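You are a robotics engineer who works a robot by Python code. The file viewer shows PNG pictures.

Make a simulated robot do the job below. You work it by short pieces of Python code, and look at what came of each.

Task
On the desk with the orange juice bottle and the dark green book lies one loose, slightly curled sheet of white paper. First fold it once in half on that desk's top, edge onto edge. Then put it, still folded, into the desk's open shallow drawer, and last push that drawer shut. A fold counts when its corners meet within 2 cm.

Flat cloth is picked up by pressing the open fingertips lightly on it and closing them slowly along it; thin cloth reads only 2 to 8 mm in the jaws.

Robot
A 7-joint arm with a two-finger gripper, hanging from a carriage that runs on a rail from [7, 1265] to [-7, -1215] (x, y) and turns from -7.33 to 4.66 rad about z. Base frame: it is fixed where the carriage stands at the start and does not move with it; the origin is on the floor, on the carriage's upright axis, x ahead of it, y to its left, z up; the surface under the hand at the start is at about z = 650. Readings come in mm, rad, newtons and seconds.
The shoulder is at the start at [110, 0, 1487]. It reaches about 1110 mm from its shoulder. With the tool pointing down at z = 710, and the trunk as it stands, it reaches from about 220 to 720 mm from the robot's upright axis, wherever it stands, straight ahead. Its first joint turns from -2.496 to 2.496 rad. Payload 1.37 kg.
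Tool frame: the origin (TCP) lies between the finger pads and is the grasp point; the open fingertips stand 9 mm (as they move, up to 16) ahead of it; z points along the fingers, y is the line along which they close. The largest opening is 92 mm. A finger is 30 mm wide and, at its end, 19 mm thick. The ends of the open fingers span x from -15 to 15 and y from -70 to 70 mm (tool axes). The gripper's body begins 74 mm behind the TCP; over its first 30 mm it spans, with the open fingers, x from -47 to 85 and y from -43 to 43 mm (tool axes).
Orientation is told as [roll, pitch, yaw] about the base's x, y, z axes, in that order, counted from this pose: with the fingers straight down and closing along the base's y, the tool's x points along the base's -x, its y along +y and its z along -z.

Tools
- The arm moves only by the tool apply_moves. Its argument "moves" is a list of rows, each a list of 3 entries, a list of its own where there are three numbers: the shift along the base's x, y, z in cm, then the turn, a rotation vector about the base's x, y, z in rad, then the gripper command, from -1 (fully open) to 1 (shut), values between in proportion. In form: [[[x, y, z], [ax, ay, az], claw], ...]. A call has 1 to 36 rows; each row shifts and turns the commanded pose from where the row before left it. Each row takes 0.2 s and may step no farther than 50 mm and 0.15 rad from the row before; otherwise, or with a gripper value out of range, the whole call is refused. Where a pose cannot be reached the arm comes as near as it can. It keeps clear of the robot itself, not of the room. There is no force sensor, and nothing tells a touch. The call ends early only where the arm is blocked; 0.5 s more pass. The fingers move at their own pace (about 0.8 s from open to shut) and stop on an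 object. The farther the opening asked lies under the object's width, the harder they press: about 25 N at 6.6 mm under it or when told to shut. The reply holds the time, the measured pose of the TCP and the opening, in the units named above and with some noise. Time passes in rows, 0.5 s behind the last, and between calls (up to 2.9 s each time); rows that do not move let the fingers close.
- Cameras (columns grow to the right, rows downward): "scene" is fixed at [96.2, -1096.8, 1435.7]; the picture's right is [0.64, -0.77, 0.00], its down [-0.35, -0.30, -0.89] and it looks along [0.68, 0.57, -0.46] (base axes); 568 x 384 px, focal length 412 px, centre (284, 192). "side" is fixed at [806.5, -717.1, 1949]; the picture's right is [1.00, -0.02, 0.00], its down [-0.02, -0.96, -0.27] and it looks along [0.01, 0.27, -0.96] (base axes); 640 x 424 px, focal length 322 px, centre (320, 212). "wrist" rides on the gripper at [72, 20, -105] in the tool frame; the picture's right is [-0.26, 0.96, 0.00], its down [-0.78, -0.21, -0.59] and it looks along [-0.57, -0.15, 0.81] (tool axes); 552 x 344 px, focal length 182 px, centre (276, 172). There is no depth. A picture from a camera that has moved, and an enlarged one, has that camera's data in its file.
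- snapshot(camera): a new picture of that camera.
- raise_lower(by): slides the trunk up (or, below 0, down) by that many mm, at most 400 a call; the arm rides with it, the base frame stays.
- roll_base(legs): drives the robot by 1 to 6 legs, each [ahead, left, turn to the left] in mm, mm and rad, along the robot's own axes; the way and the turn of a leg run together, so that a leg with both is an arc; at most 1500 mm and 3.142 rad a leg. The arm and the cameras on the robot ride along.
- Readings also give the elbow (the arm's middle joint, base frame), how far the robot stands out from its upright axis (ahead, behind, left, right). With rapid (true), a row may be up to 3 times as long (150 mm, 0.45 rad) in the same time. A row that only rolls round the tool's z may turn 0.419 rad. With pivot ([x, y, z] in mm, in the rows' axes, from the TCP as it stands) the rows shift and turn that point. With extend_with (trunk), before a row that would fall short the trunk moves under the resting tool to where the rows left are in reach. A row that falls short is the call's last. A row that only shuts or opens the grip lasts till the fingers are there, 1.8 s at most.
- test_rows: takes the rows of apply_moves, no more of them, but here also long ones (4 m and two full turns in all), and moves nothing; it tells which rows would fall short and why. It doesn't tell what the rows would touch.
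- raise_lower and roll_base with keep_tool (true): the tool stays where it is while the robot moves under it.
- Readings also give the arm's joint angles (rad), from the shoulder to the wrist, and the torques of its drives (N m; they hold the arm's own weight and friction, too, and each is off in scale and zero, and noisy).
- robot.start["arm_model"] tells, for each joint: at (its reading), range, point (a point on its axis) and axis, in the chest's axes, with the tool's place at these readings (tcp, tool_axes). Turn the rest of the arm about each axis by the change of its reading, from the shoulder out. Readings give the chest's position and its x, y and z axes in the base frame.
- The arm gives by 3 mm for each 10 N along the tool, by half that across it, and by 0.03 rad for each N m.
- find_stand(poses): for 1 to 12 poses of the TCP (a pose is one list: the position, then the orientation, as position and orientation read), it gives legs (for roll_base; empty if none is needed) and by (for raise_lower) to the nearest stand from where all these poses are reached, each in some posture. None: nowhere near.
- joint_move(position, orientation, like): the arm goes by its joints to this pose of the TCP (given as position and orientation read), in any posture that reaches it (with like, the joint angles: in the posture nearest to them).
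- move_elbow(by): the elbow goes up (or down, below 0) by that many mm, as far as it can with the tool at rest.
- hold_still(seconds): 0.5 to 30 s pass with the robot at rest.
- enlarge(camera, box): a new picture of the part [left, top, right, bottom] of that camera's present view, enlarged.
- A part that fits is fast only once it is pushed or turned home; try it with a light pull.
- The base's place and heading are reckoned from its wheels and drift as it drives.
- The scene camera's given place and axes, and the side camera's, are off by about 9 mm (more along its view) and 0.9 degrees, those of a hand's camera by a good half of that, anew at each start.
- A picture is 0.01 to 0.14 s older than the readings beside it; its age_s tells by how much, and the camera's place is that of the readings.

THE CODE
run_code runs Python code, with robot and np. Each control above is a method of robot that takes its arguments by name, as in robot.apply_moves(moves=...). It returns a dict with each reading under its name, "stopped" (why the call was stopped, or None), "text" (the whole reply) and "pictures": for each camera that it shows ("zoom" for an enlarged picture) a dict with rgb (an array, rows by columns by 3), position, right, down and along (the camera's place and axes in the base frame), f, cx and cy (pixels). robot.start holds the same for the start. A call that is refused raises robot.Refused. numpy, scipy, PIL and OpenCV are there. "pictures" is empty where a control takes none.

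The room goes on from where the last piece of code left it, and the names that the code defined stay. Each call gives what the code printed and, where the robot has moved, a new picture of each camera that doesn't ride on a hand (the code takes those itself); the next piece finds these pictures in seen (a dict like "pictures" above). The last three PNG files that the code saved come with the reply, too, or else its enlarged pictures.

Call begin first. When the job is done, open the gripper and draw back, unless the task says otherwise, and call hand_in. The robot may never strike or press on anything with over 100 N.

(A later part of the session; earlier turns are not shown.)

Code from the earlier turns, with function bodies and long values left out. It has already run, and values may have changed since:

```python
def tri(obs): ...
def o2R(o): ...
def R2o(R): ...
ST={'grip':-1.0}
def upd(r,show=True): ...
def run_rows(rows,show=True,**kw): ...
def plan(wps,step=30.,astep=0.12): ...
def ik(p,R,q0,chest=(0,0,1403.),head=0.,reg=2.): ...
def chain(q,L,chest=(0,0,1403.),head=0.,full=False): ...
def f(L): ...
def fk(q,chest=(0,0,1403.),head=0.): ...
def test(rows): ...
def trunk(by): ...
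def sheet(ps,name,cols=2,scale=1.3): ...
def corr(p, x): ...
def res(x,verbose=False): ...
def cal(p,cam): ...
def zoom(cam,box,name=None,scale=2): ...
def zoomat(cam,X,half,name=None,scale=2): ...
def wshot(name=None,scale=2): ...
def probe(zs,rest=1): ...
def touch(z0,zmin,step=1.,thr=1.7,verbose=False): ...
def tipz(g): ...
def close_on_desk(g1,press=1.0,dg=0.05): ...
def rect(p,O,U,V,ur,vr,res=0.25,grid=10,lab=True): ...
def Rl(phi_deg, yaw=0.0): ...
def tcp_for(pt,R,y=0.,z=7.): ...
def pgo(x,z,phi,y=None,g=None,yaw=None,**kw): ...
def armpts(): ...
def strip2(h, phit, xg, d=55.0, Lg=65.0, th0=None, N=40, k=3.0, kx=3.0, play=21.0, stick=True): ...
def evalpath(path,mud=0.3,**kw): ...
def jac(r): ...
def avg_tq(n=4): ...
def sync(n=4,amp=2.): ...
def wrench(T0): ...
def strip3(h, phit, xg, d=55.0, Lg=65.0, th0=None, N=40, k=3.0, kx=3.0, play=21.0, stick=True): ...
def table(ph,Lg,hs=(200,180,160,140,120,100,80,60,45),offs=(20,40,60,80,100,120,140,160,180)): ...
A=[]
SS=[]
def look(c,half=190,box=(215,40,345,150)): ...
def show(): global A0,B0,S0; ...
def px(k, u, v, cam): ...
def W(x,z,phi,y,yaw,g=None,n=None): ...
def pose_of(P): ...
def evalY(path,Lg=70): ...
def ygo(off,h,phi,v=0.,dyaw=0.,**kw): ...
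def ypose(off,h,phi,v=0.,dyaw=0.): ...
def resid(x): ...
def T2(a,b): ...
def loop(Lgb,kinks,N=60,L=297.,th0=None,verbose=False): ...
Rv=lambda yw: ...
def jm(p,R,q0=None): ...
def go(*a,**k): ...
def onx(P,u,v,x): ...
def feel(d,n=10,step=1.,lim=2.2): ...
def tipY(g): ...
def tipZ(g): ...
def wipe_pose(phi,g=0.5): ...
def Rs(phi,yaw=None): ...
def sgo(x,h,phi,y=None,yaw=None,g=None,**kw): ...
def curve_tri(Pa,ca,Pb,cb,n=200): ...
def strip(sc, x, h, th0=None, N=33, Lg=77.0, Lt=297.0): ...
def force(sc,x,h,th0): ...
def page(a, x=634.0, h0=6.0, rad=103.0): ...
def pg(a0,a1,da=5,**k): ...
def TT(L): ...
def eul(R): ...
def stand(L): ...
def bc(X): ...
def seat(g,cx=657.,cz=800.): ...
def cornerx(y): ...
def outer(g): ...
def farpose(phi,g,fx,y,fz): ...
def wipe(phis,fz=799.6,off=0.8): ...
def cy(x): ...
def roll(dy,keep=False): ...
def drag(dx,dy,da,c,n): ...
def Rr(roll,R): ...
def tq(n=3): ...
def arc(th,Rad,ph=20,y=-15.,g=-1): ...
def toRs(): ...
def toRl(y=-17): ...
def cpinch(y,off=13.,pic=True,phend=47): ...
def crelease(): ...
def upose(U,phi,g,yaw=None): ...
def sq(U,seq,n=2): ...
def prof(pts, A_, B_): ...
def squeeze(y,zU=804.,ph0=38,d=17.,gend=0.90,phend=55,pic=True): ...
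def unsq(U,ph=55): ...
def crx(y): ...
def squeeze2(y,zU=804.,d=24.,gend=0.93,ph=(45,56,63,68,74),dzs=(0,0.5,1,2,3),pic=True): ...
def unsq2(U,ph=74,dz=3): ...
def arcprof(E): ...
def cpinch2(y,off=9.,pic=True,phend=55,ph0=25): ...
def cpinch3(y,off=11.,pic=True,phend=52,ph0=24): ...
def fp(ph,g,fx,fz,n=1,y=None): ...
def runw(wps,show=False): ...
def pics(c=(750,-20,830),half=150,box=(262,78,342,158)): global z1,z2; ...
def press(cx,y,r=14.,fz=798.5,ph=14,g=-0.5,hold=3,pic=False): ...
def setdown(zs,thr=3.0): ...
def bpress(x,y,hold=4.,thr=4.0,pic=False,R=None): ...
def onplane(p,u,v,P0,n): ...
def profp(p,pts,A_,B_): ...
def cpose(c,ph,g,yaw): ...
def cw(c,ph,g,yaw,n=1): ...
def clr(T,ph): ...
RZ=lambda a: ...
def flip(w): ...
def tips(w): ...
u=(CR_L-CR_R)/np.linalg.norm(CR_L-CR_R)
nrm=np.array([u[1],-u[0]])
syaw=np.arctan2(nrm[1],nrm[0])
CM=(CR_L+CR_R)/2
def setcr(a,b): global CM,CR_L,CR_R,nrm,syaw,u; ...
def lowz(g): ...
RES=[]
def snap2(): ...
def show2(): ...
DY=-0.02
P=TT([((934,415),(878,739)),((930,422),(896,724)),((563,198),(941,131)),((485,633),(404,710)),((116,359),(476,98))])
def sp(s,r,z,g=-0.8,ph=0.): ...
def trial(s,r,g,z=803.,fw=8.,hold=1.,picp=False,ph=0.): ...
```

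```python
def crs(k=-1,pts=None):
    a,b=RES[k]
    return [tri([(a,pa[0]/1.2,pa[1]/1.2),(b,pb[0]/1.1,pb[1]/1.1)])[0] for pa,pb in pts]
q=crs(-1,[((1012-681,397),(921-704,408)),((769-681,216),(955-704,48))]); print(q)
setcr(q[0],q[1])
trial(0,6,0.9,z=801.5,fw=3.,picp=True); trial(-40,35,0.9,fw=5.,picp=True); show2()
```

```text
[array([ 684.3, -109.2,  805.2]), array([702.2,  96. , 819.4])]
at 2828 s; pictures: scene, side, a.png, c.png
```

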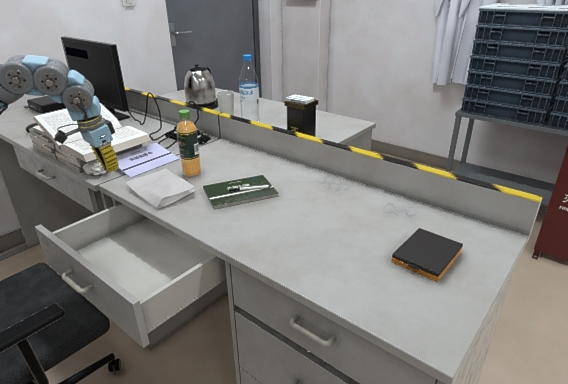

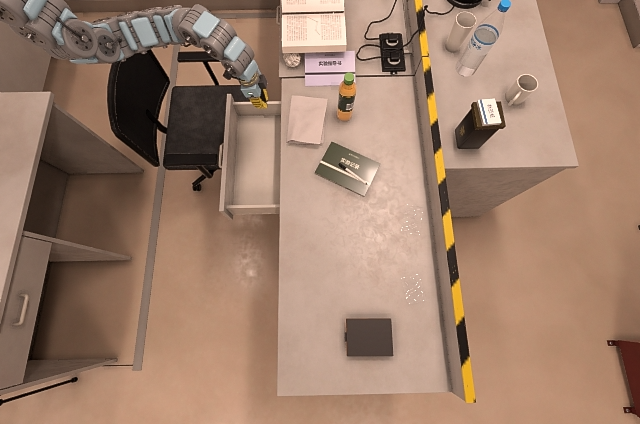

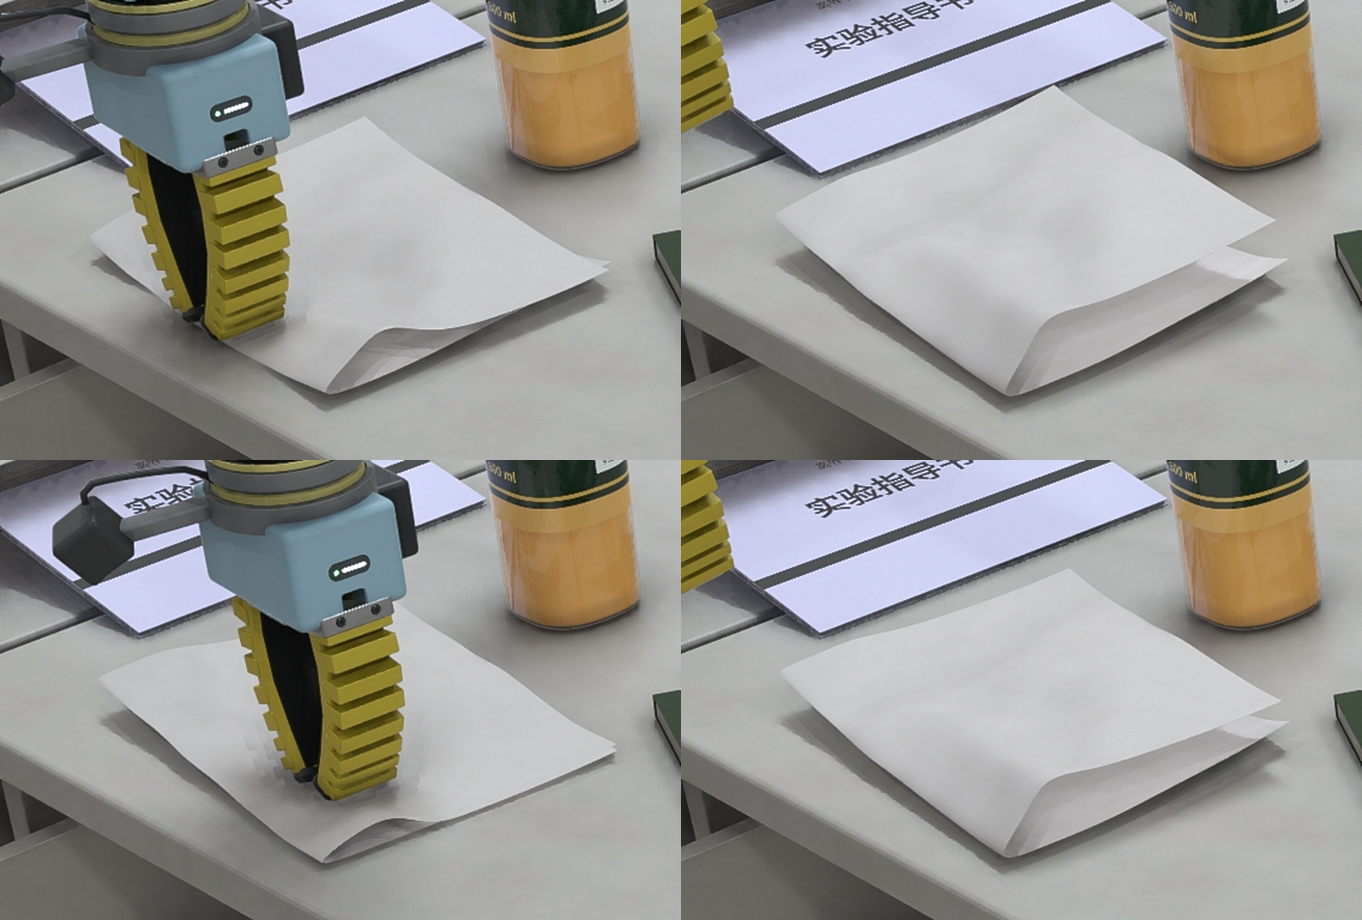

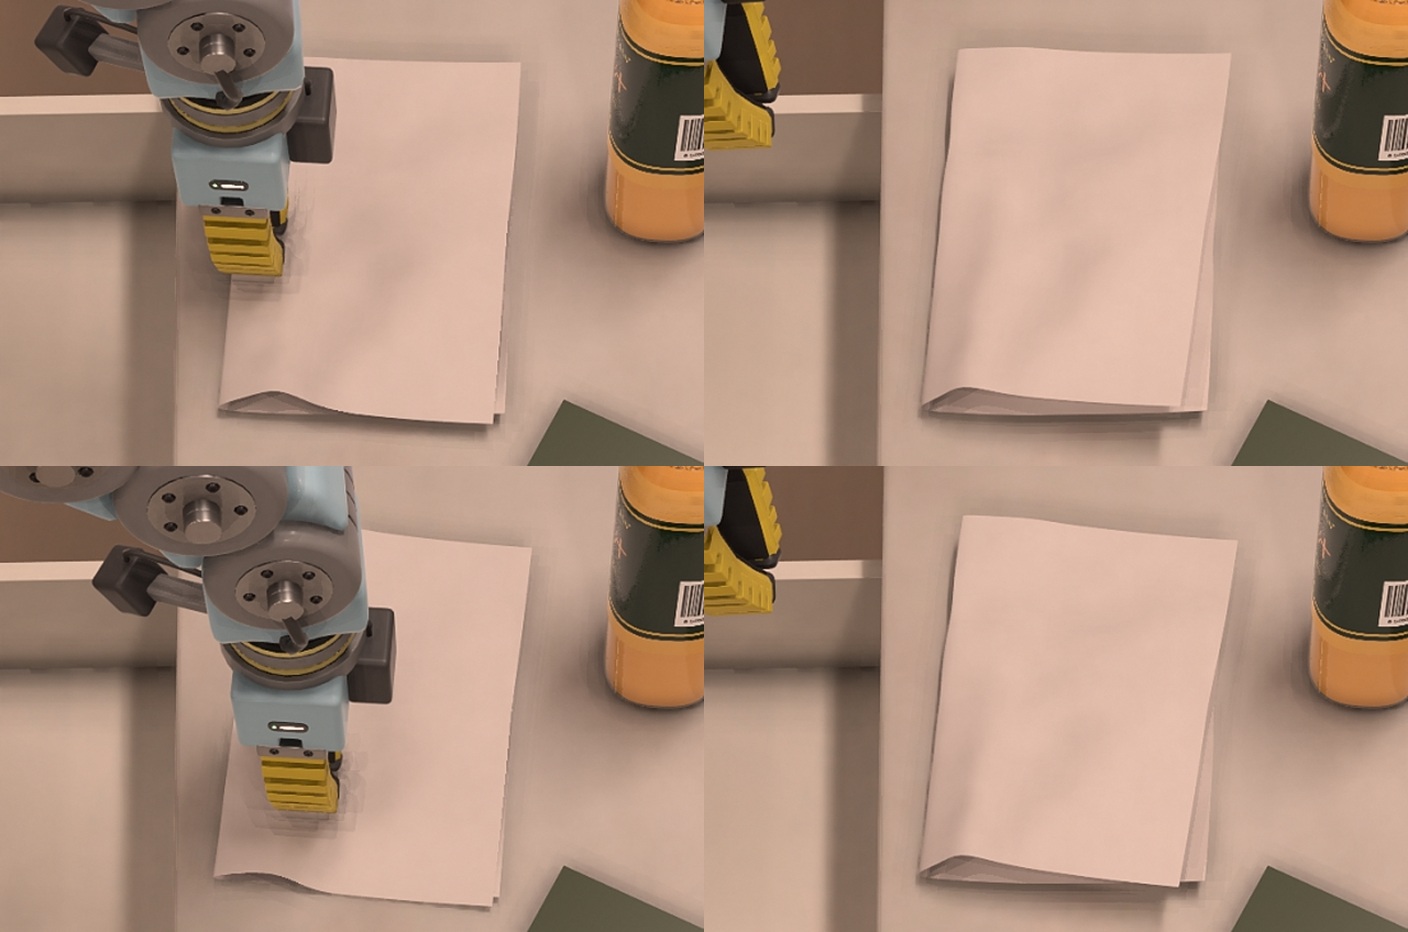

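```python
q=crs(-1,[((1011-681,857-460),(920-704,876-466)),((779-681,672-460),(963-704,516-466))]); print(q)
setcr(q[0],q[1]); print(syaw)
DY=-0.02
go([570,-17,980],Rs(55,DY),g=0.15,show=False)
toRl(); trunk(-60); sync()
def lp(s,r,z,g,ph=0.):
    # near finger's inner tip at r; fingers close across the crease direction
    R=Rl(ph,syaw); c=CM+u*s+nrm*(r+tipY(g))
    return (np.array([c[0],c[1],z+lowz(g)]),R,g)
print(test(plan([(np.array([680,20,950]),Rl(20,syaw),-0.48),lp(70,35,880,-0.48),lp(70,35,800,-0.48)])))
```

```text
[array([ 683.6, -110.3,  805.8]), array([706.4,  94. , 820.4])]
-0.11114070219988188
like [-0.06 -0.12 -0.01  0.63 -0.05 -0.41  1.6 ] 0.0
t 2836.5 p [570.4, -17.4, 975.6] o [0.962, 0.002, -1.595] w 40.2 q [-0.061, -0.119, 0.016, 0.63, -0.044, -0.403, 1.653] elb [155.3, -23.3, 1025.5] stopped None
sync [-0.425  0.65  -0.675] [0.63  1.021 0.512] [-0.001  0.002  0.001]
t 2840.6 p [570.6, -15.7, 974.4] o [0.962, 0.0, -1.595] w 40.2 q [-0.072, -0.115, -0.026, 0.641, -0.073, -0.417, 1.583] elb [158.9, -10.9, 1017.6] stopped None
[0.3, -17.5, 1450.0] [-366.0, 215.0]
sync [ 0.35 -0.95  0.25] [0.384 0.572 0.618] [0.003 0.002 0.001]
would fall short: row 12, 13 (row 12: the arm can't take that pose from this posture; short by 15.0 mm and 0.0 rad; the last pose is in reach with the trunk moved by -50.0 mm; with extend_with the robot looks for a place from which the rows are in reach)
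at 2843 s; pictures: scene, side
```

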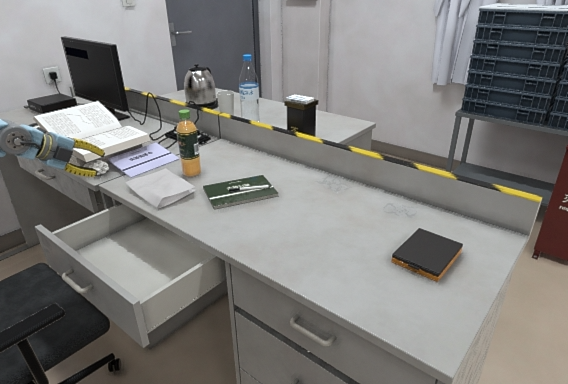

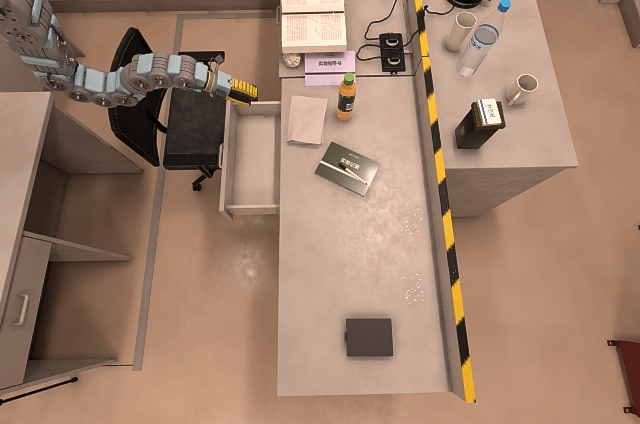

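```python
runw([(np.array([700,30,930]),Rl(15,syaw),-0.48)])
trunk(-55); sync()
S_=65; g0=-0.48
runw([(*lp(S_,33,870,g0),None),(*lp(S_,33,840,g0),2)])
t0=np.array(ST['r']['joint torques'])
runw([(*lp(S_,34,815,g0),4),(*lp(S_,35,805,g0),3)])
t0=np.array(ST['r']['joint torques'])
for z in (803,802,801,800.2,799.4,798.6):
    runw([(*lp(S_,35,z,g0),1)]); d=np.array(ST['r']['joint torques'])-t0; print(z,d.round(2),ST['p'],ST['r']['orientation'])
    if d[1]<-4.5: break
ZP=z
snap2(); w=wshot('w.png'); show2()
```

```text
t 2847.8 p [698.9, 29.1, 929.9] o [0.262, -0.003, -1.679] w 69.2 q [-0.003, 0.176, -0.236, 0.457, -0.548, -0.686, 1.511] elb [429.6, 69.0, 1083.4] stopped None
[0.0, -16.4, 1394.6] [-311.0, 270.0]
sync [-0.275 -0.275 -0.575] [0.965 0.694 0.476] [-0.    -0.001 -0.   ]
803 [-0.06 -0.94 -0.38  0.05  0.05  0.04 -0.07] [775.6  46.7 818.2] [0.0, 0.004, -1.686]
802 [-0.15 -1.57 -0.34 -0.1   0.1   0.07 -0.04] [775.5  47.8 817. ] [0.0, 0.004, -1.686]
801 [-0.15 -3.74 -0.03 -0.87  0.09  0.09 -0.06] [775.8  47.9 816.7] [0.0, 0.004, -1.684]
800.2 [-0.07 -6.04  0.63 -2.6   0.06  0.54 -0.07] [776.   48.4 816. ] [0.0, 0.004, -1.684]
at 2859 s; pictures: scene, side, w.png, a.png, c.png
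```

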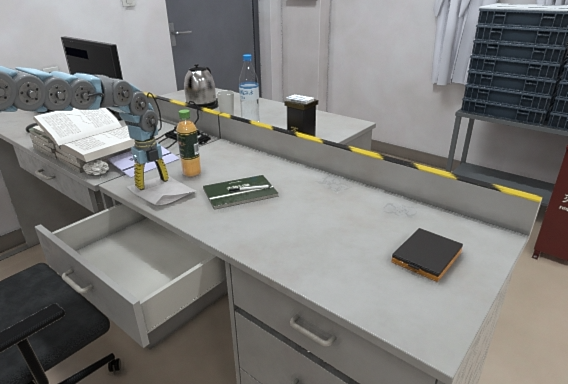

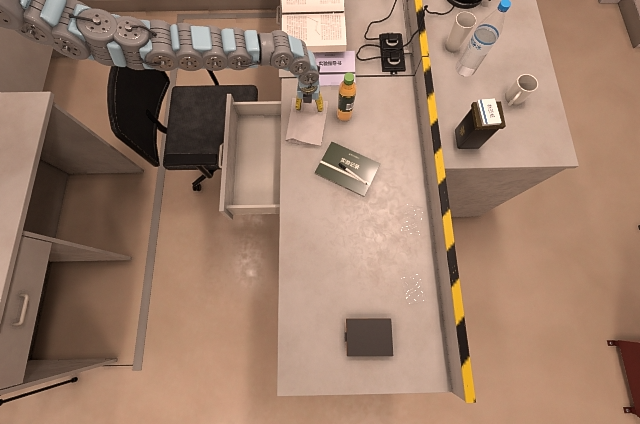

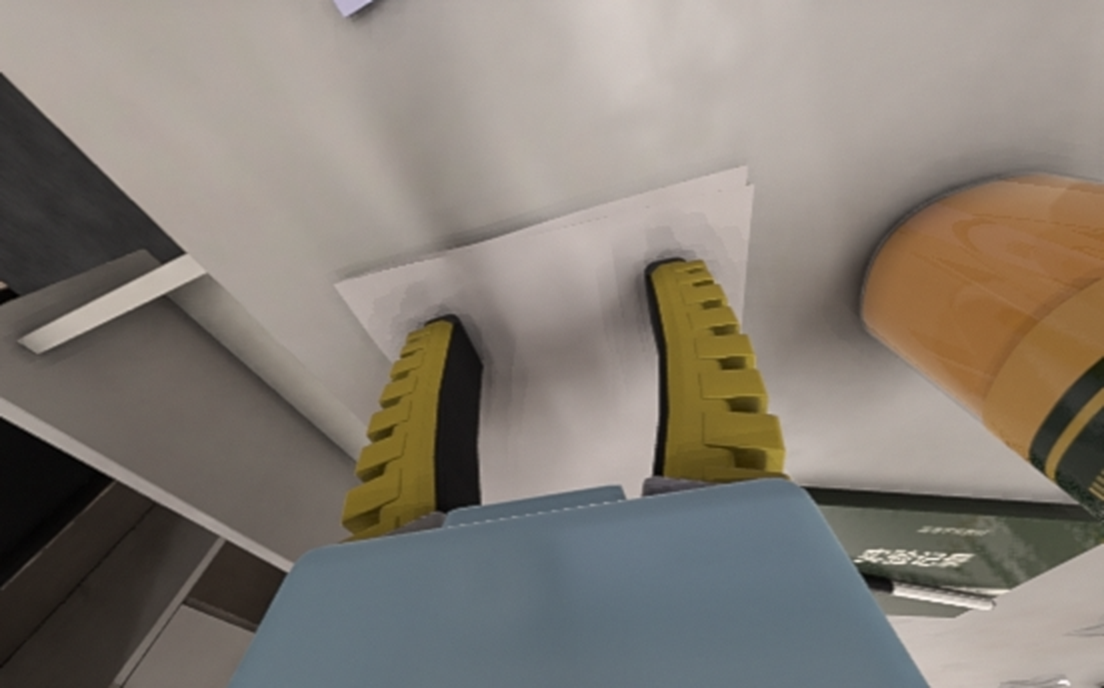

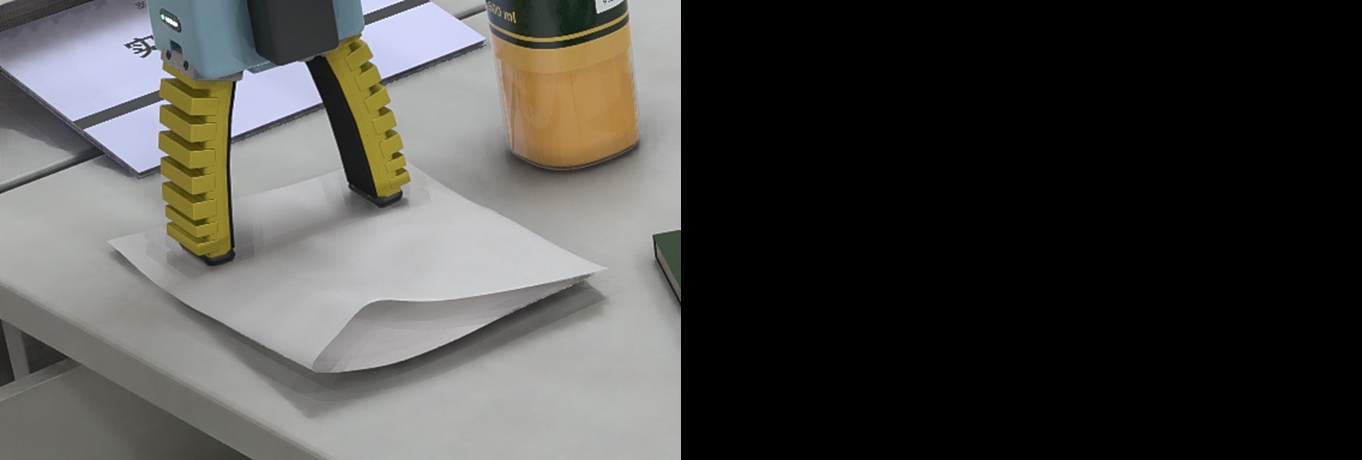

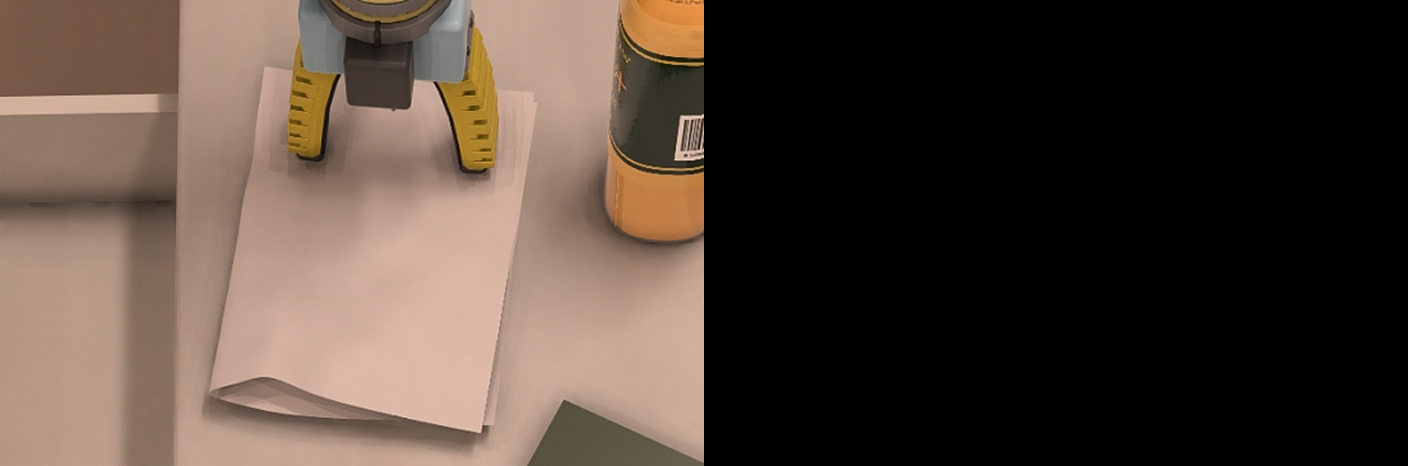

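```python
for g in (-0.40,-0.32):
    runw([(*lp(S_,35,ZP,g),1),(*lp(S_,35,ZP,g),1)]); d=np.array(ST['r']['joint torques'])-t0; print(g,d.round(2),ST['p'],ST['r']['width'])
snap2(); w=wshot('w.png'); show2()
```

```text
-0.4 [-0.81 -7.87  0.2   0.77  0.19 -0.5   0.01] [776.   49.8 816.9] 64.0
-0.32 [-0.23 -7.   -0.01 -4.94  0.2  -0.59 -0.06] [772.   47.5 817.5] 60.3
at 2865 s; pictures: scene, side, w.png, a.png, c.png
```

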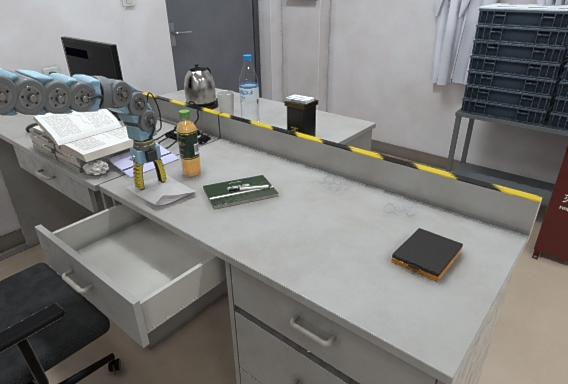

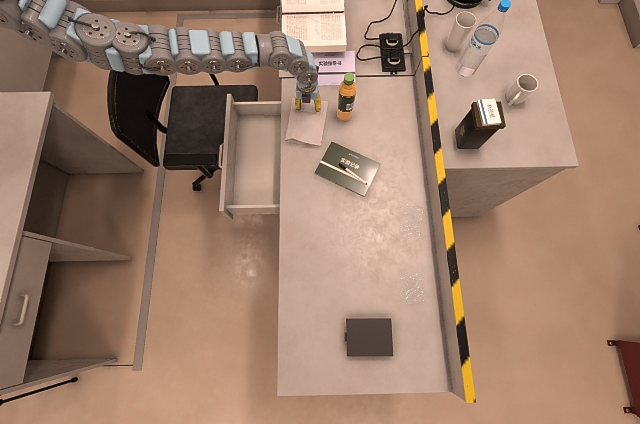

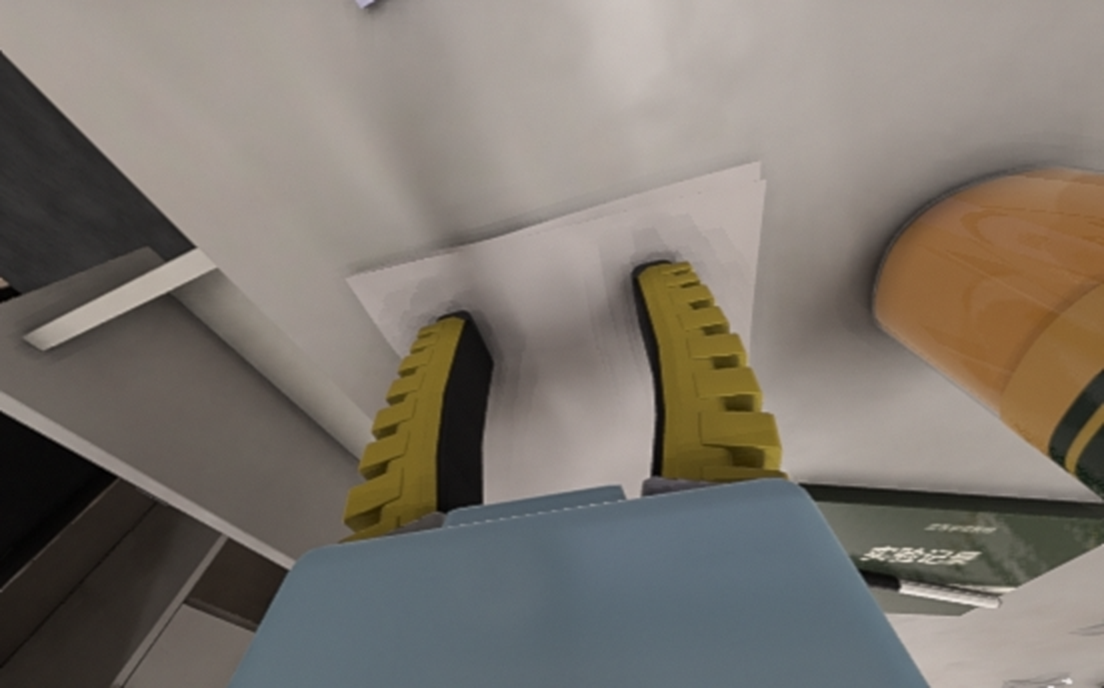

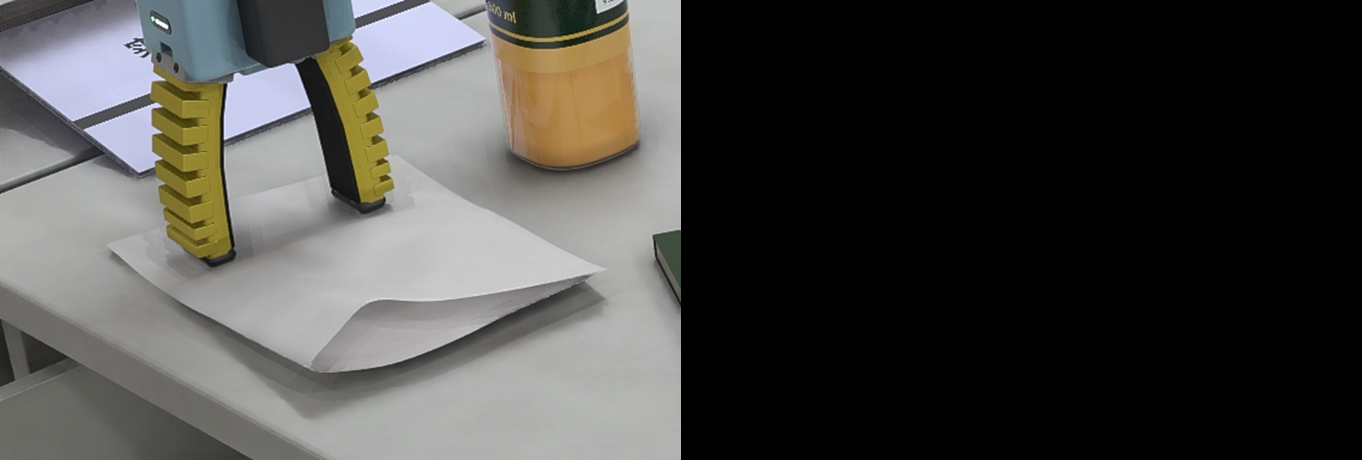

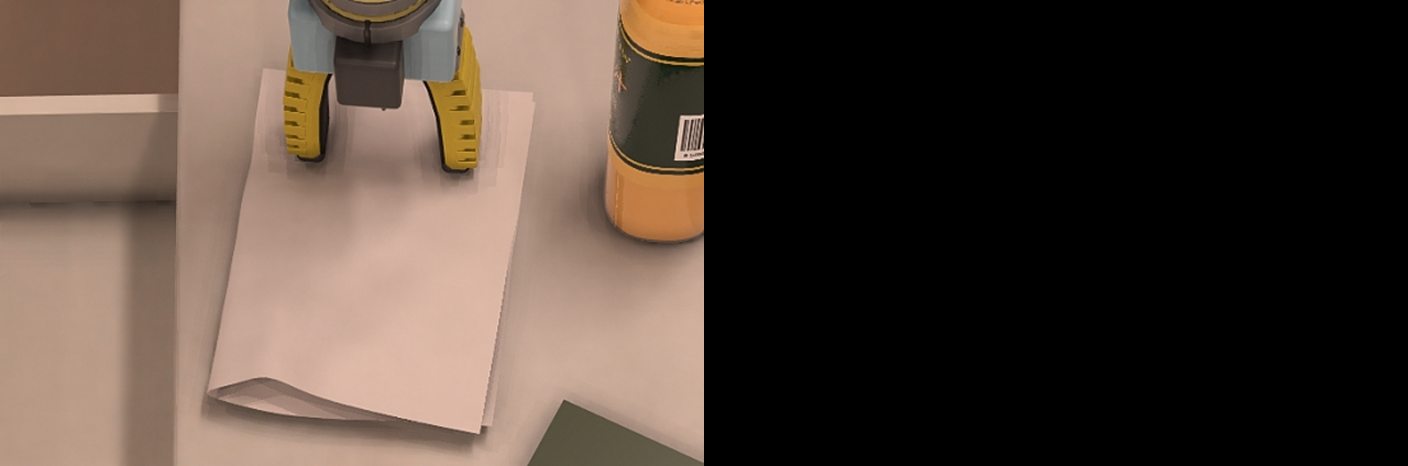

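```python
g=-0.32
runw([(*lp(S_,35,806,g),4),(*lp(S_,35,840,g),10),(*lp(S_,30,890,g),2),(np.array([640,0,960]),Rl(25,syaw),g)])
robot.hold_still(seconds=1); snap2(); show2()
```

```text
at 2871 s; pictures: scene, side, a.png, c.png
```

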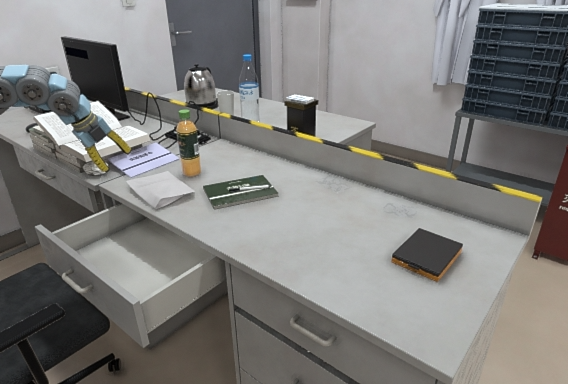

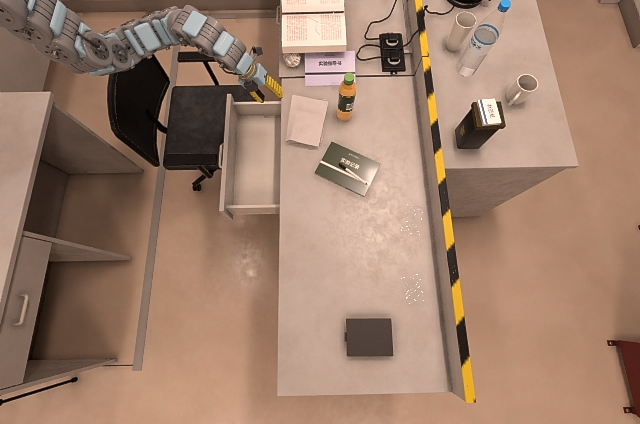

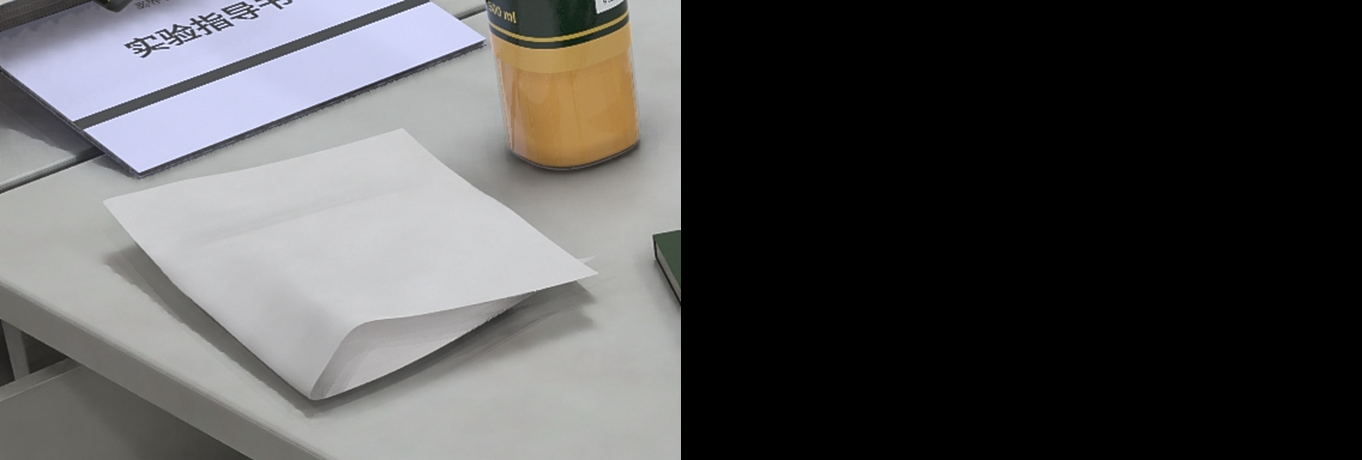

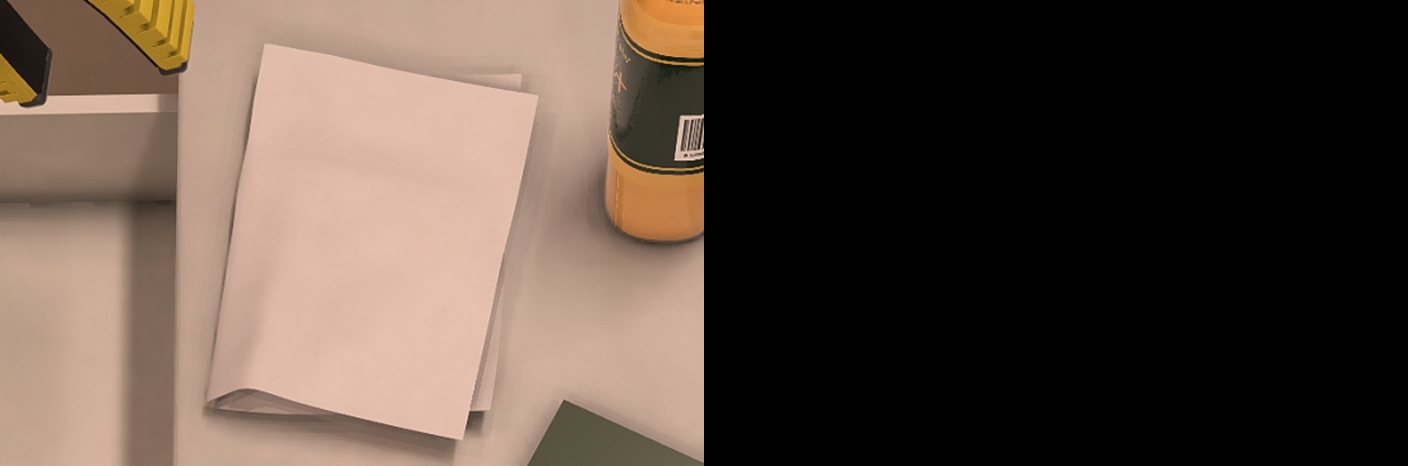

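```python
q=crs(-1,[((313,400),(206,406)),((103,201),(265,44)),((598,273),(462,440)),((402,128),(538,95))]); print(q)
setcr(q[0],q[1]); print(syaw)
def trial2(s,r,g=-0.48,z=802.,fw=5.,hold=1.,picp=False):
    runw([(*lp(s,r-fw,890,g),None),(*lp(s,r-fw,845,g),2),(*lp(s,r-fw*0.6,818,g),4),(*lp(s,r,z+2,g),4),(*lp(s,r,z,g),1)])
    robot.hold_still(seconds=hold)
    if picp: snap2()
    runw([(*lp(s,r,810,g),5),(*lp(s,r-fw*0.5,845,g),10),(*lp(s,r-fw,895,g),2),(np.array([640,0,960]),Rl(25,syaw),g)])
    robot.hold_still(seconds=1); snap2()
trial2(-65,30,fw=8.,picp=True); show2()
```

```text
[array([ 678. , -107.2,  805.6]), array([710.1,  94.5, 824.5]), array([ 808.9, -137.5,  821.1]), array([854. ,  64.5, 817.4])]
-0.15782368566996877
at 2882 s; pictures: scene, side, a.png, c.png
```

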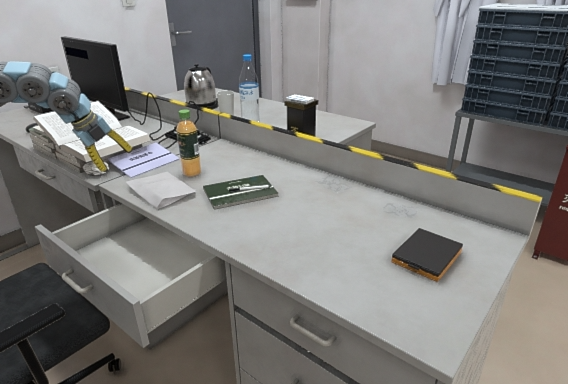

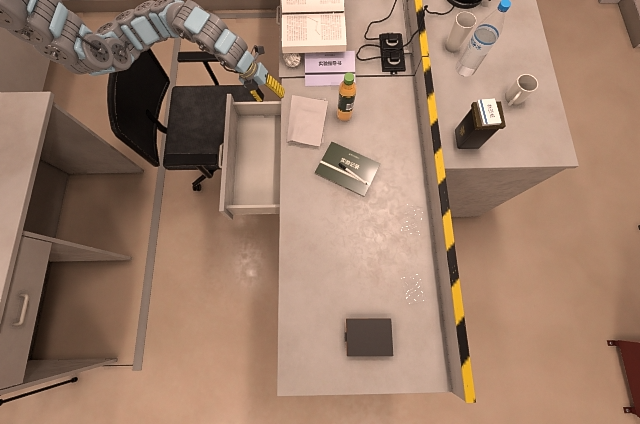

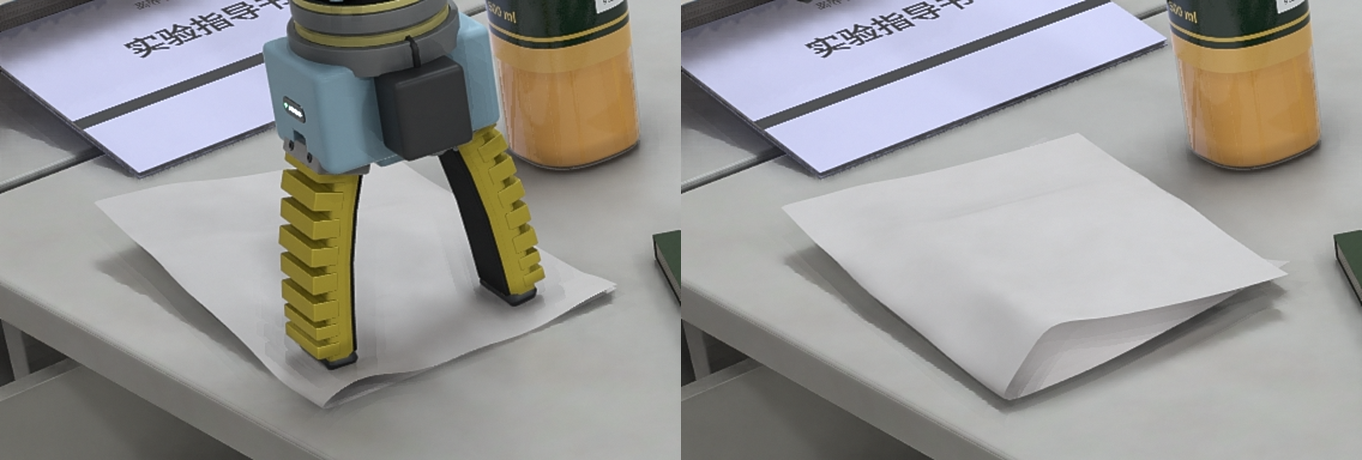

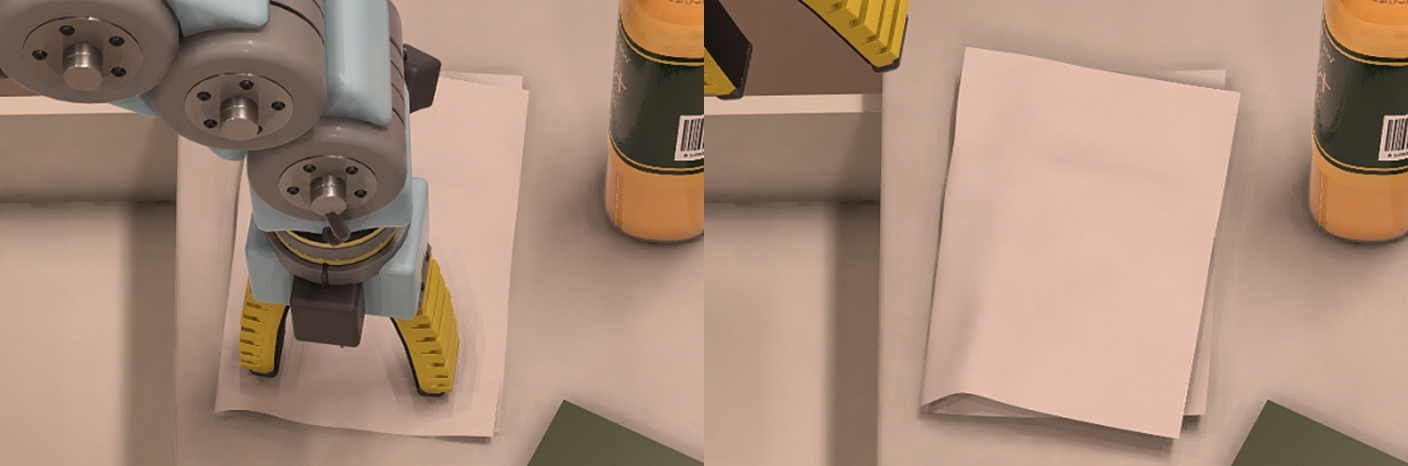

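```python
q=crs(-1,[((1006-681,400),(921-704,411)),((782-681,207),(966-704,47))]); print(q)
setcr(q[0],q[1]); print(syaw)
def cp1(s,r,z,g=0.9):
    R=Rl(0,syaw); c=CM+u*s+nrm*r
    return (np.array([c[0],c[1],z+lowz(g)]),R,g)
def trial1(s,r,z=802.,fw=3.,hold=1.,picp=False,g=0.9):
    runw([(*cp1(s,r-fw,890,g),None),(*cp1(s,r-fw,845,g),2),(*cp1(s,r-fw*0.6,818,g),4),(*cp1(s,r,z+2,g),4),(*cp1(s,r,z,g),1)])
    robot.hold_still(seconds=hold)
    if picp: snap2()
    runw([(*cp1(s,r,810,g),5),(*cp1(s,r-fw*0.5,845,g),10),(*cp1(s,r-fw,895,g),2),(np.array([640,0,960]),Rl(25,syaw),g)])
    robot.hold_still(seconds=1); snap2()
trial1(80,0,picp=True); trial1(35,0,picp=True); show2()
```

```text
[array([ 683.1, -108.7,  803.6]), array([708.3,  94.3, 822.2])]
-0.12350609831603808
at 2903 s; pictures: scene, side, a.png, c.png
```

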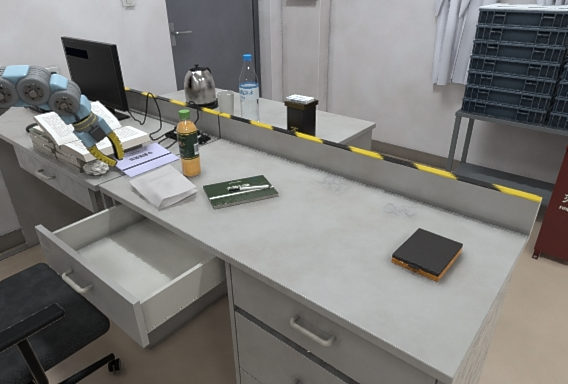

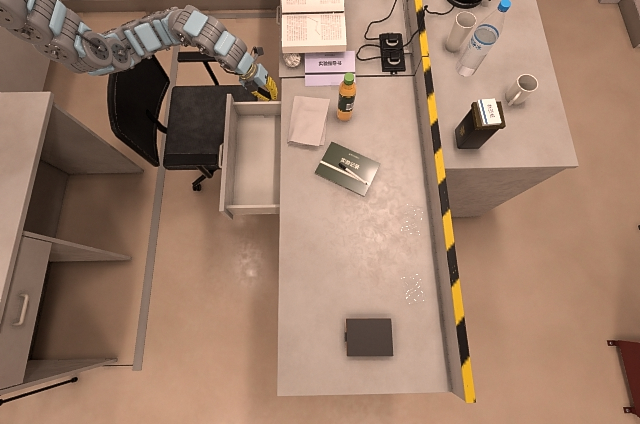

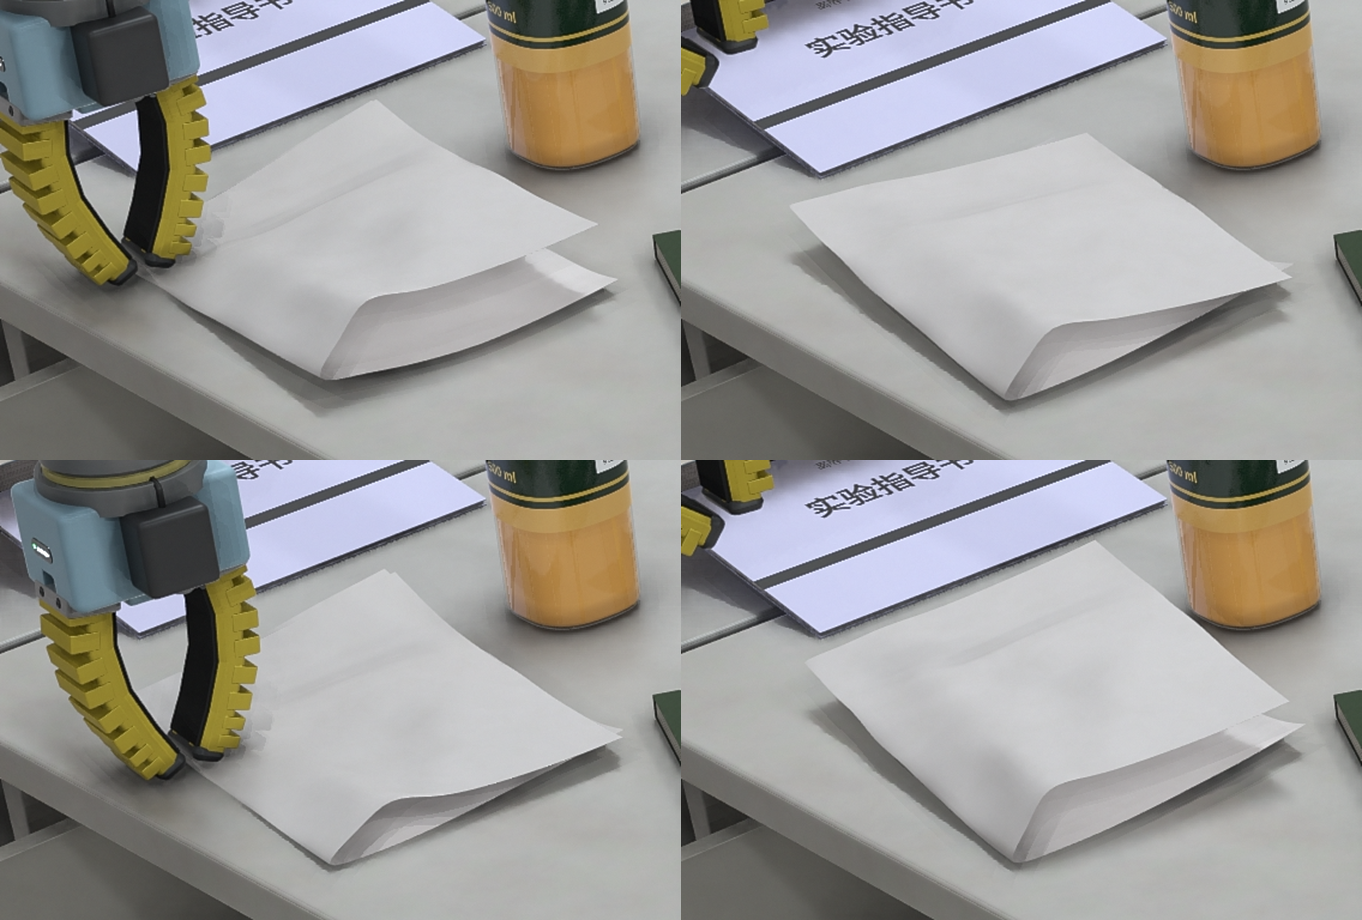

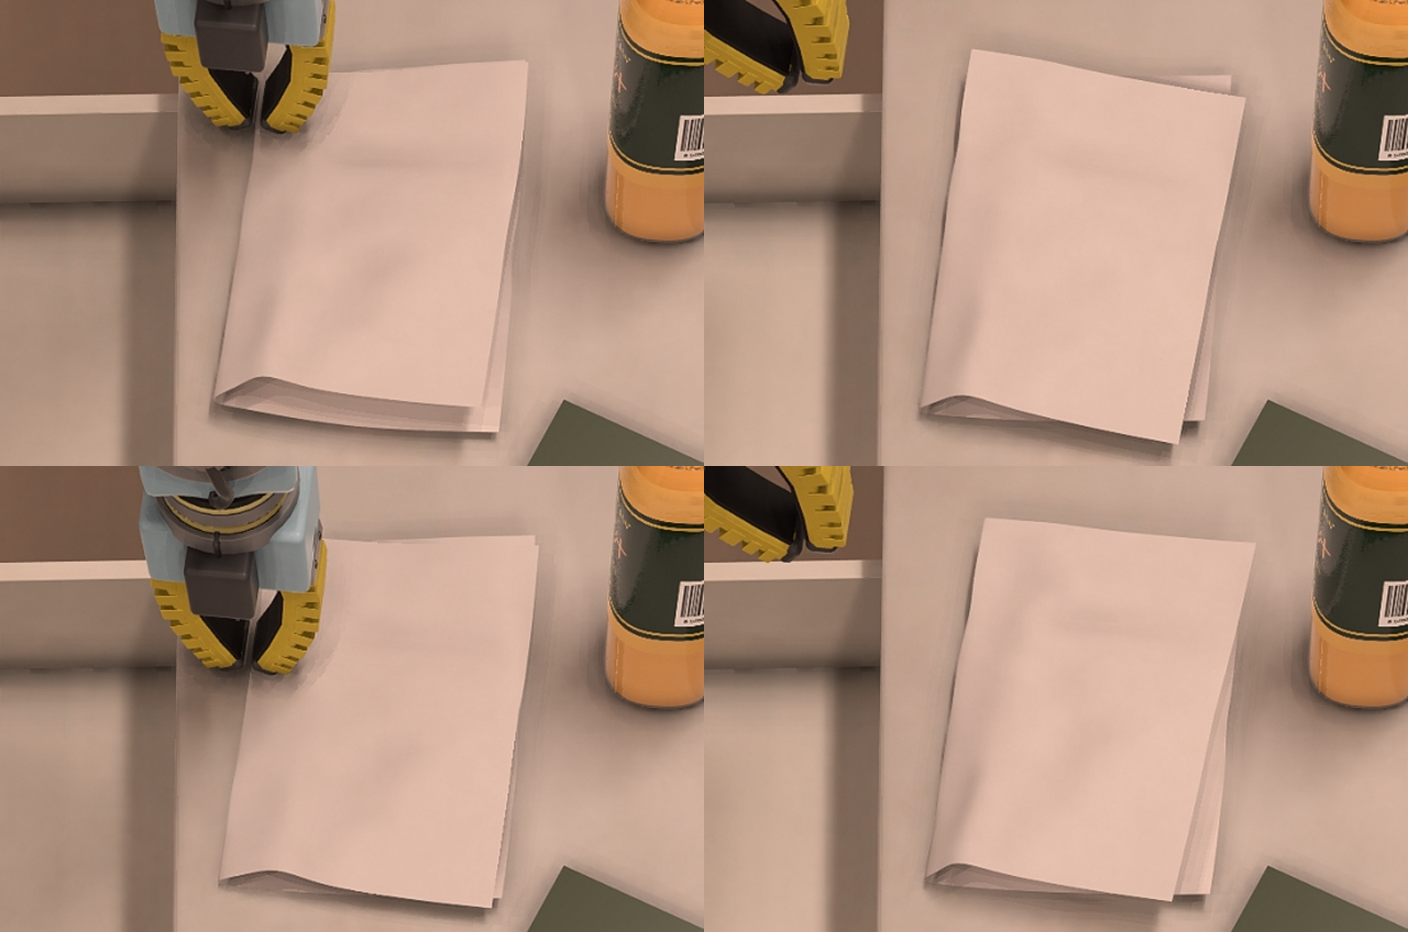

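```python
q=crs(-1,[((1017-681,863-460),(925-704,881-466)),((805-681,662-460),(985-704,518-466))]); print(q)
setcr(q[0],q[1]); print(syaw,CM)
runw([(np.array([650,-10,950]),Rl(30,syaw),-1)])
trunk(60); sync()
c=CM+nrm*38; print(c)
DY=syaw; Y=c[1]+8
print(tips(fp(24,-1,c[0],803)))
runw([fp(24,-1,c[0]-4,880,None),fp(24,-1,c[0]-4,840,2)])
t0=np.array(ST['r']['joint torques'])
runw([fp(24,-1,c[0]-3,818,4),fp(24,-1,c[0],805,4),fp(24,-1,c[0],802.2,2)],show=True)
print((np.array(ST['r']['joint torques'])-t0).round(2))
look((720,-15,815),120,(255,85,340,155))
DY=-0.02; Y=-14
runw([fp(30,-0.8,690,802.2,10),fp(40,-0.3,667,802.4,8)],show=True)
print((np.array(ST['r']['joint torques'])-t0).round(2))
look((700,-15,815),120,(245,85,330,155)); show()
```

```text
[array([ 685.6, -111. ,  802.2]), array([718.4,  91.3, 821.7])]
-0.16073670540018006 [702.    -9.85]
t 2905.6 p [650.0, -11.1, 948.4] o [0.523, 0.001, -1.729] w 91.8 q [0.129, 0.047, -0.522, 0.511, -0.941, -0.483, 1.169] elb [330.7, 126.9, 1131.6] stopped None
[-0.9, -17.1, 1455.2] [-371.0, 210.0]
sync [ 0.225 -0.475  0.15 ] [0.753 0.779 0.35 ] [ 0.001 -0.001 -0.001]
[739.51  -15.932]
[array([739.5, -16.8, 803. ]), array([637.6,  -0.3, 757. ]), array([747.9, -18.2, 812.2]), array([625.2,   1.7, 756.9])]
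t 2911.4 p [685.4, -8.4, 788.2] o [0.421, 0.0, -1.737] w 91.8 q [0.487, 0.068, -0.417, 0.305, -0.771, -0.372, 1.475] elb [367.4, 64.0, 1062.2] stopped None
[-0.11 -1.02 -0.67  0.16 -0.07 -0.18 -0.05]
t 2915.8 p [632.4, -13.9, 791.8] o [0.693, -0.002, -1.587] w 60.1 q [0.468, -0.047, -0.41, 0.403, -0.401, -0.293, 0.894] elb [272.1, 87.5, 1032.5] stopped None
[-0.44 -2.97  1.02  1.17  0.42 -0.01  0.  ]
at 2916 s; pictures: scene, side, a.png, b.png, c.png
```

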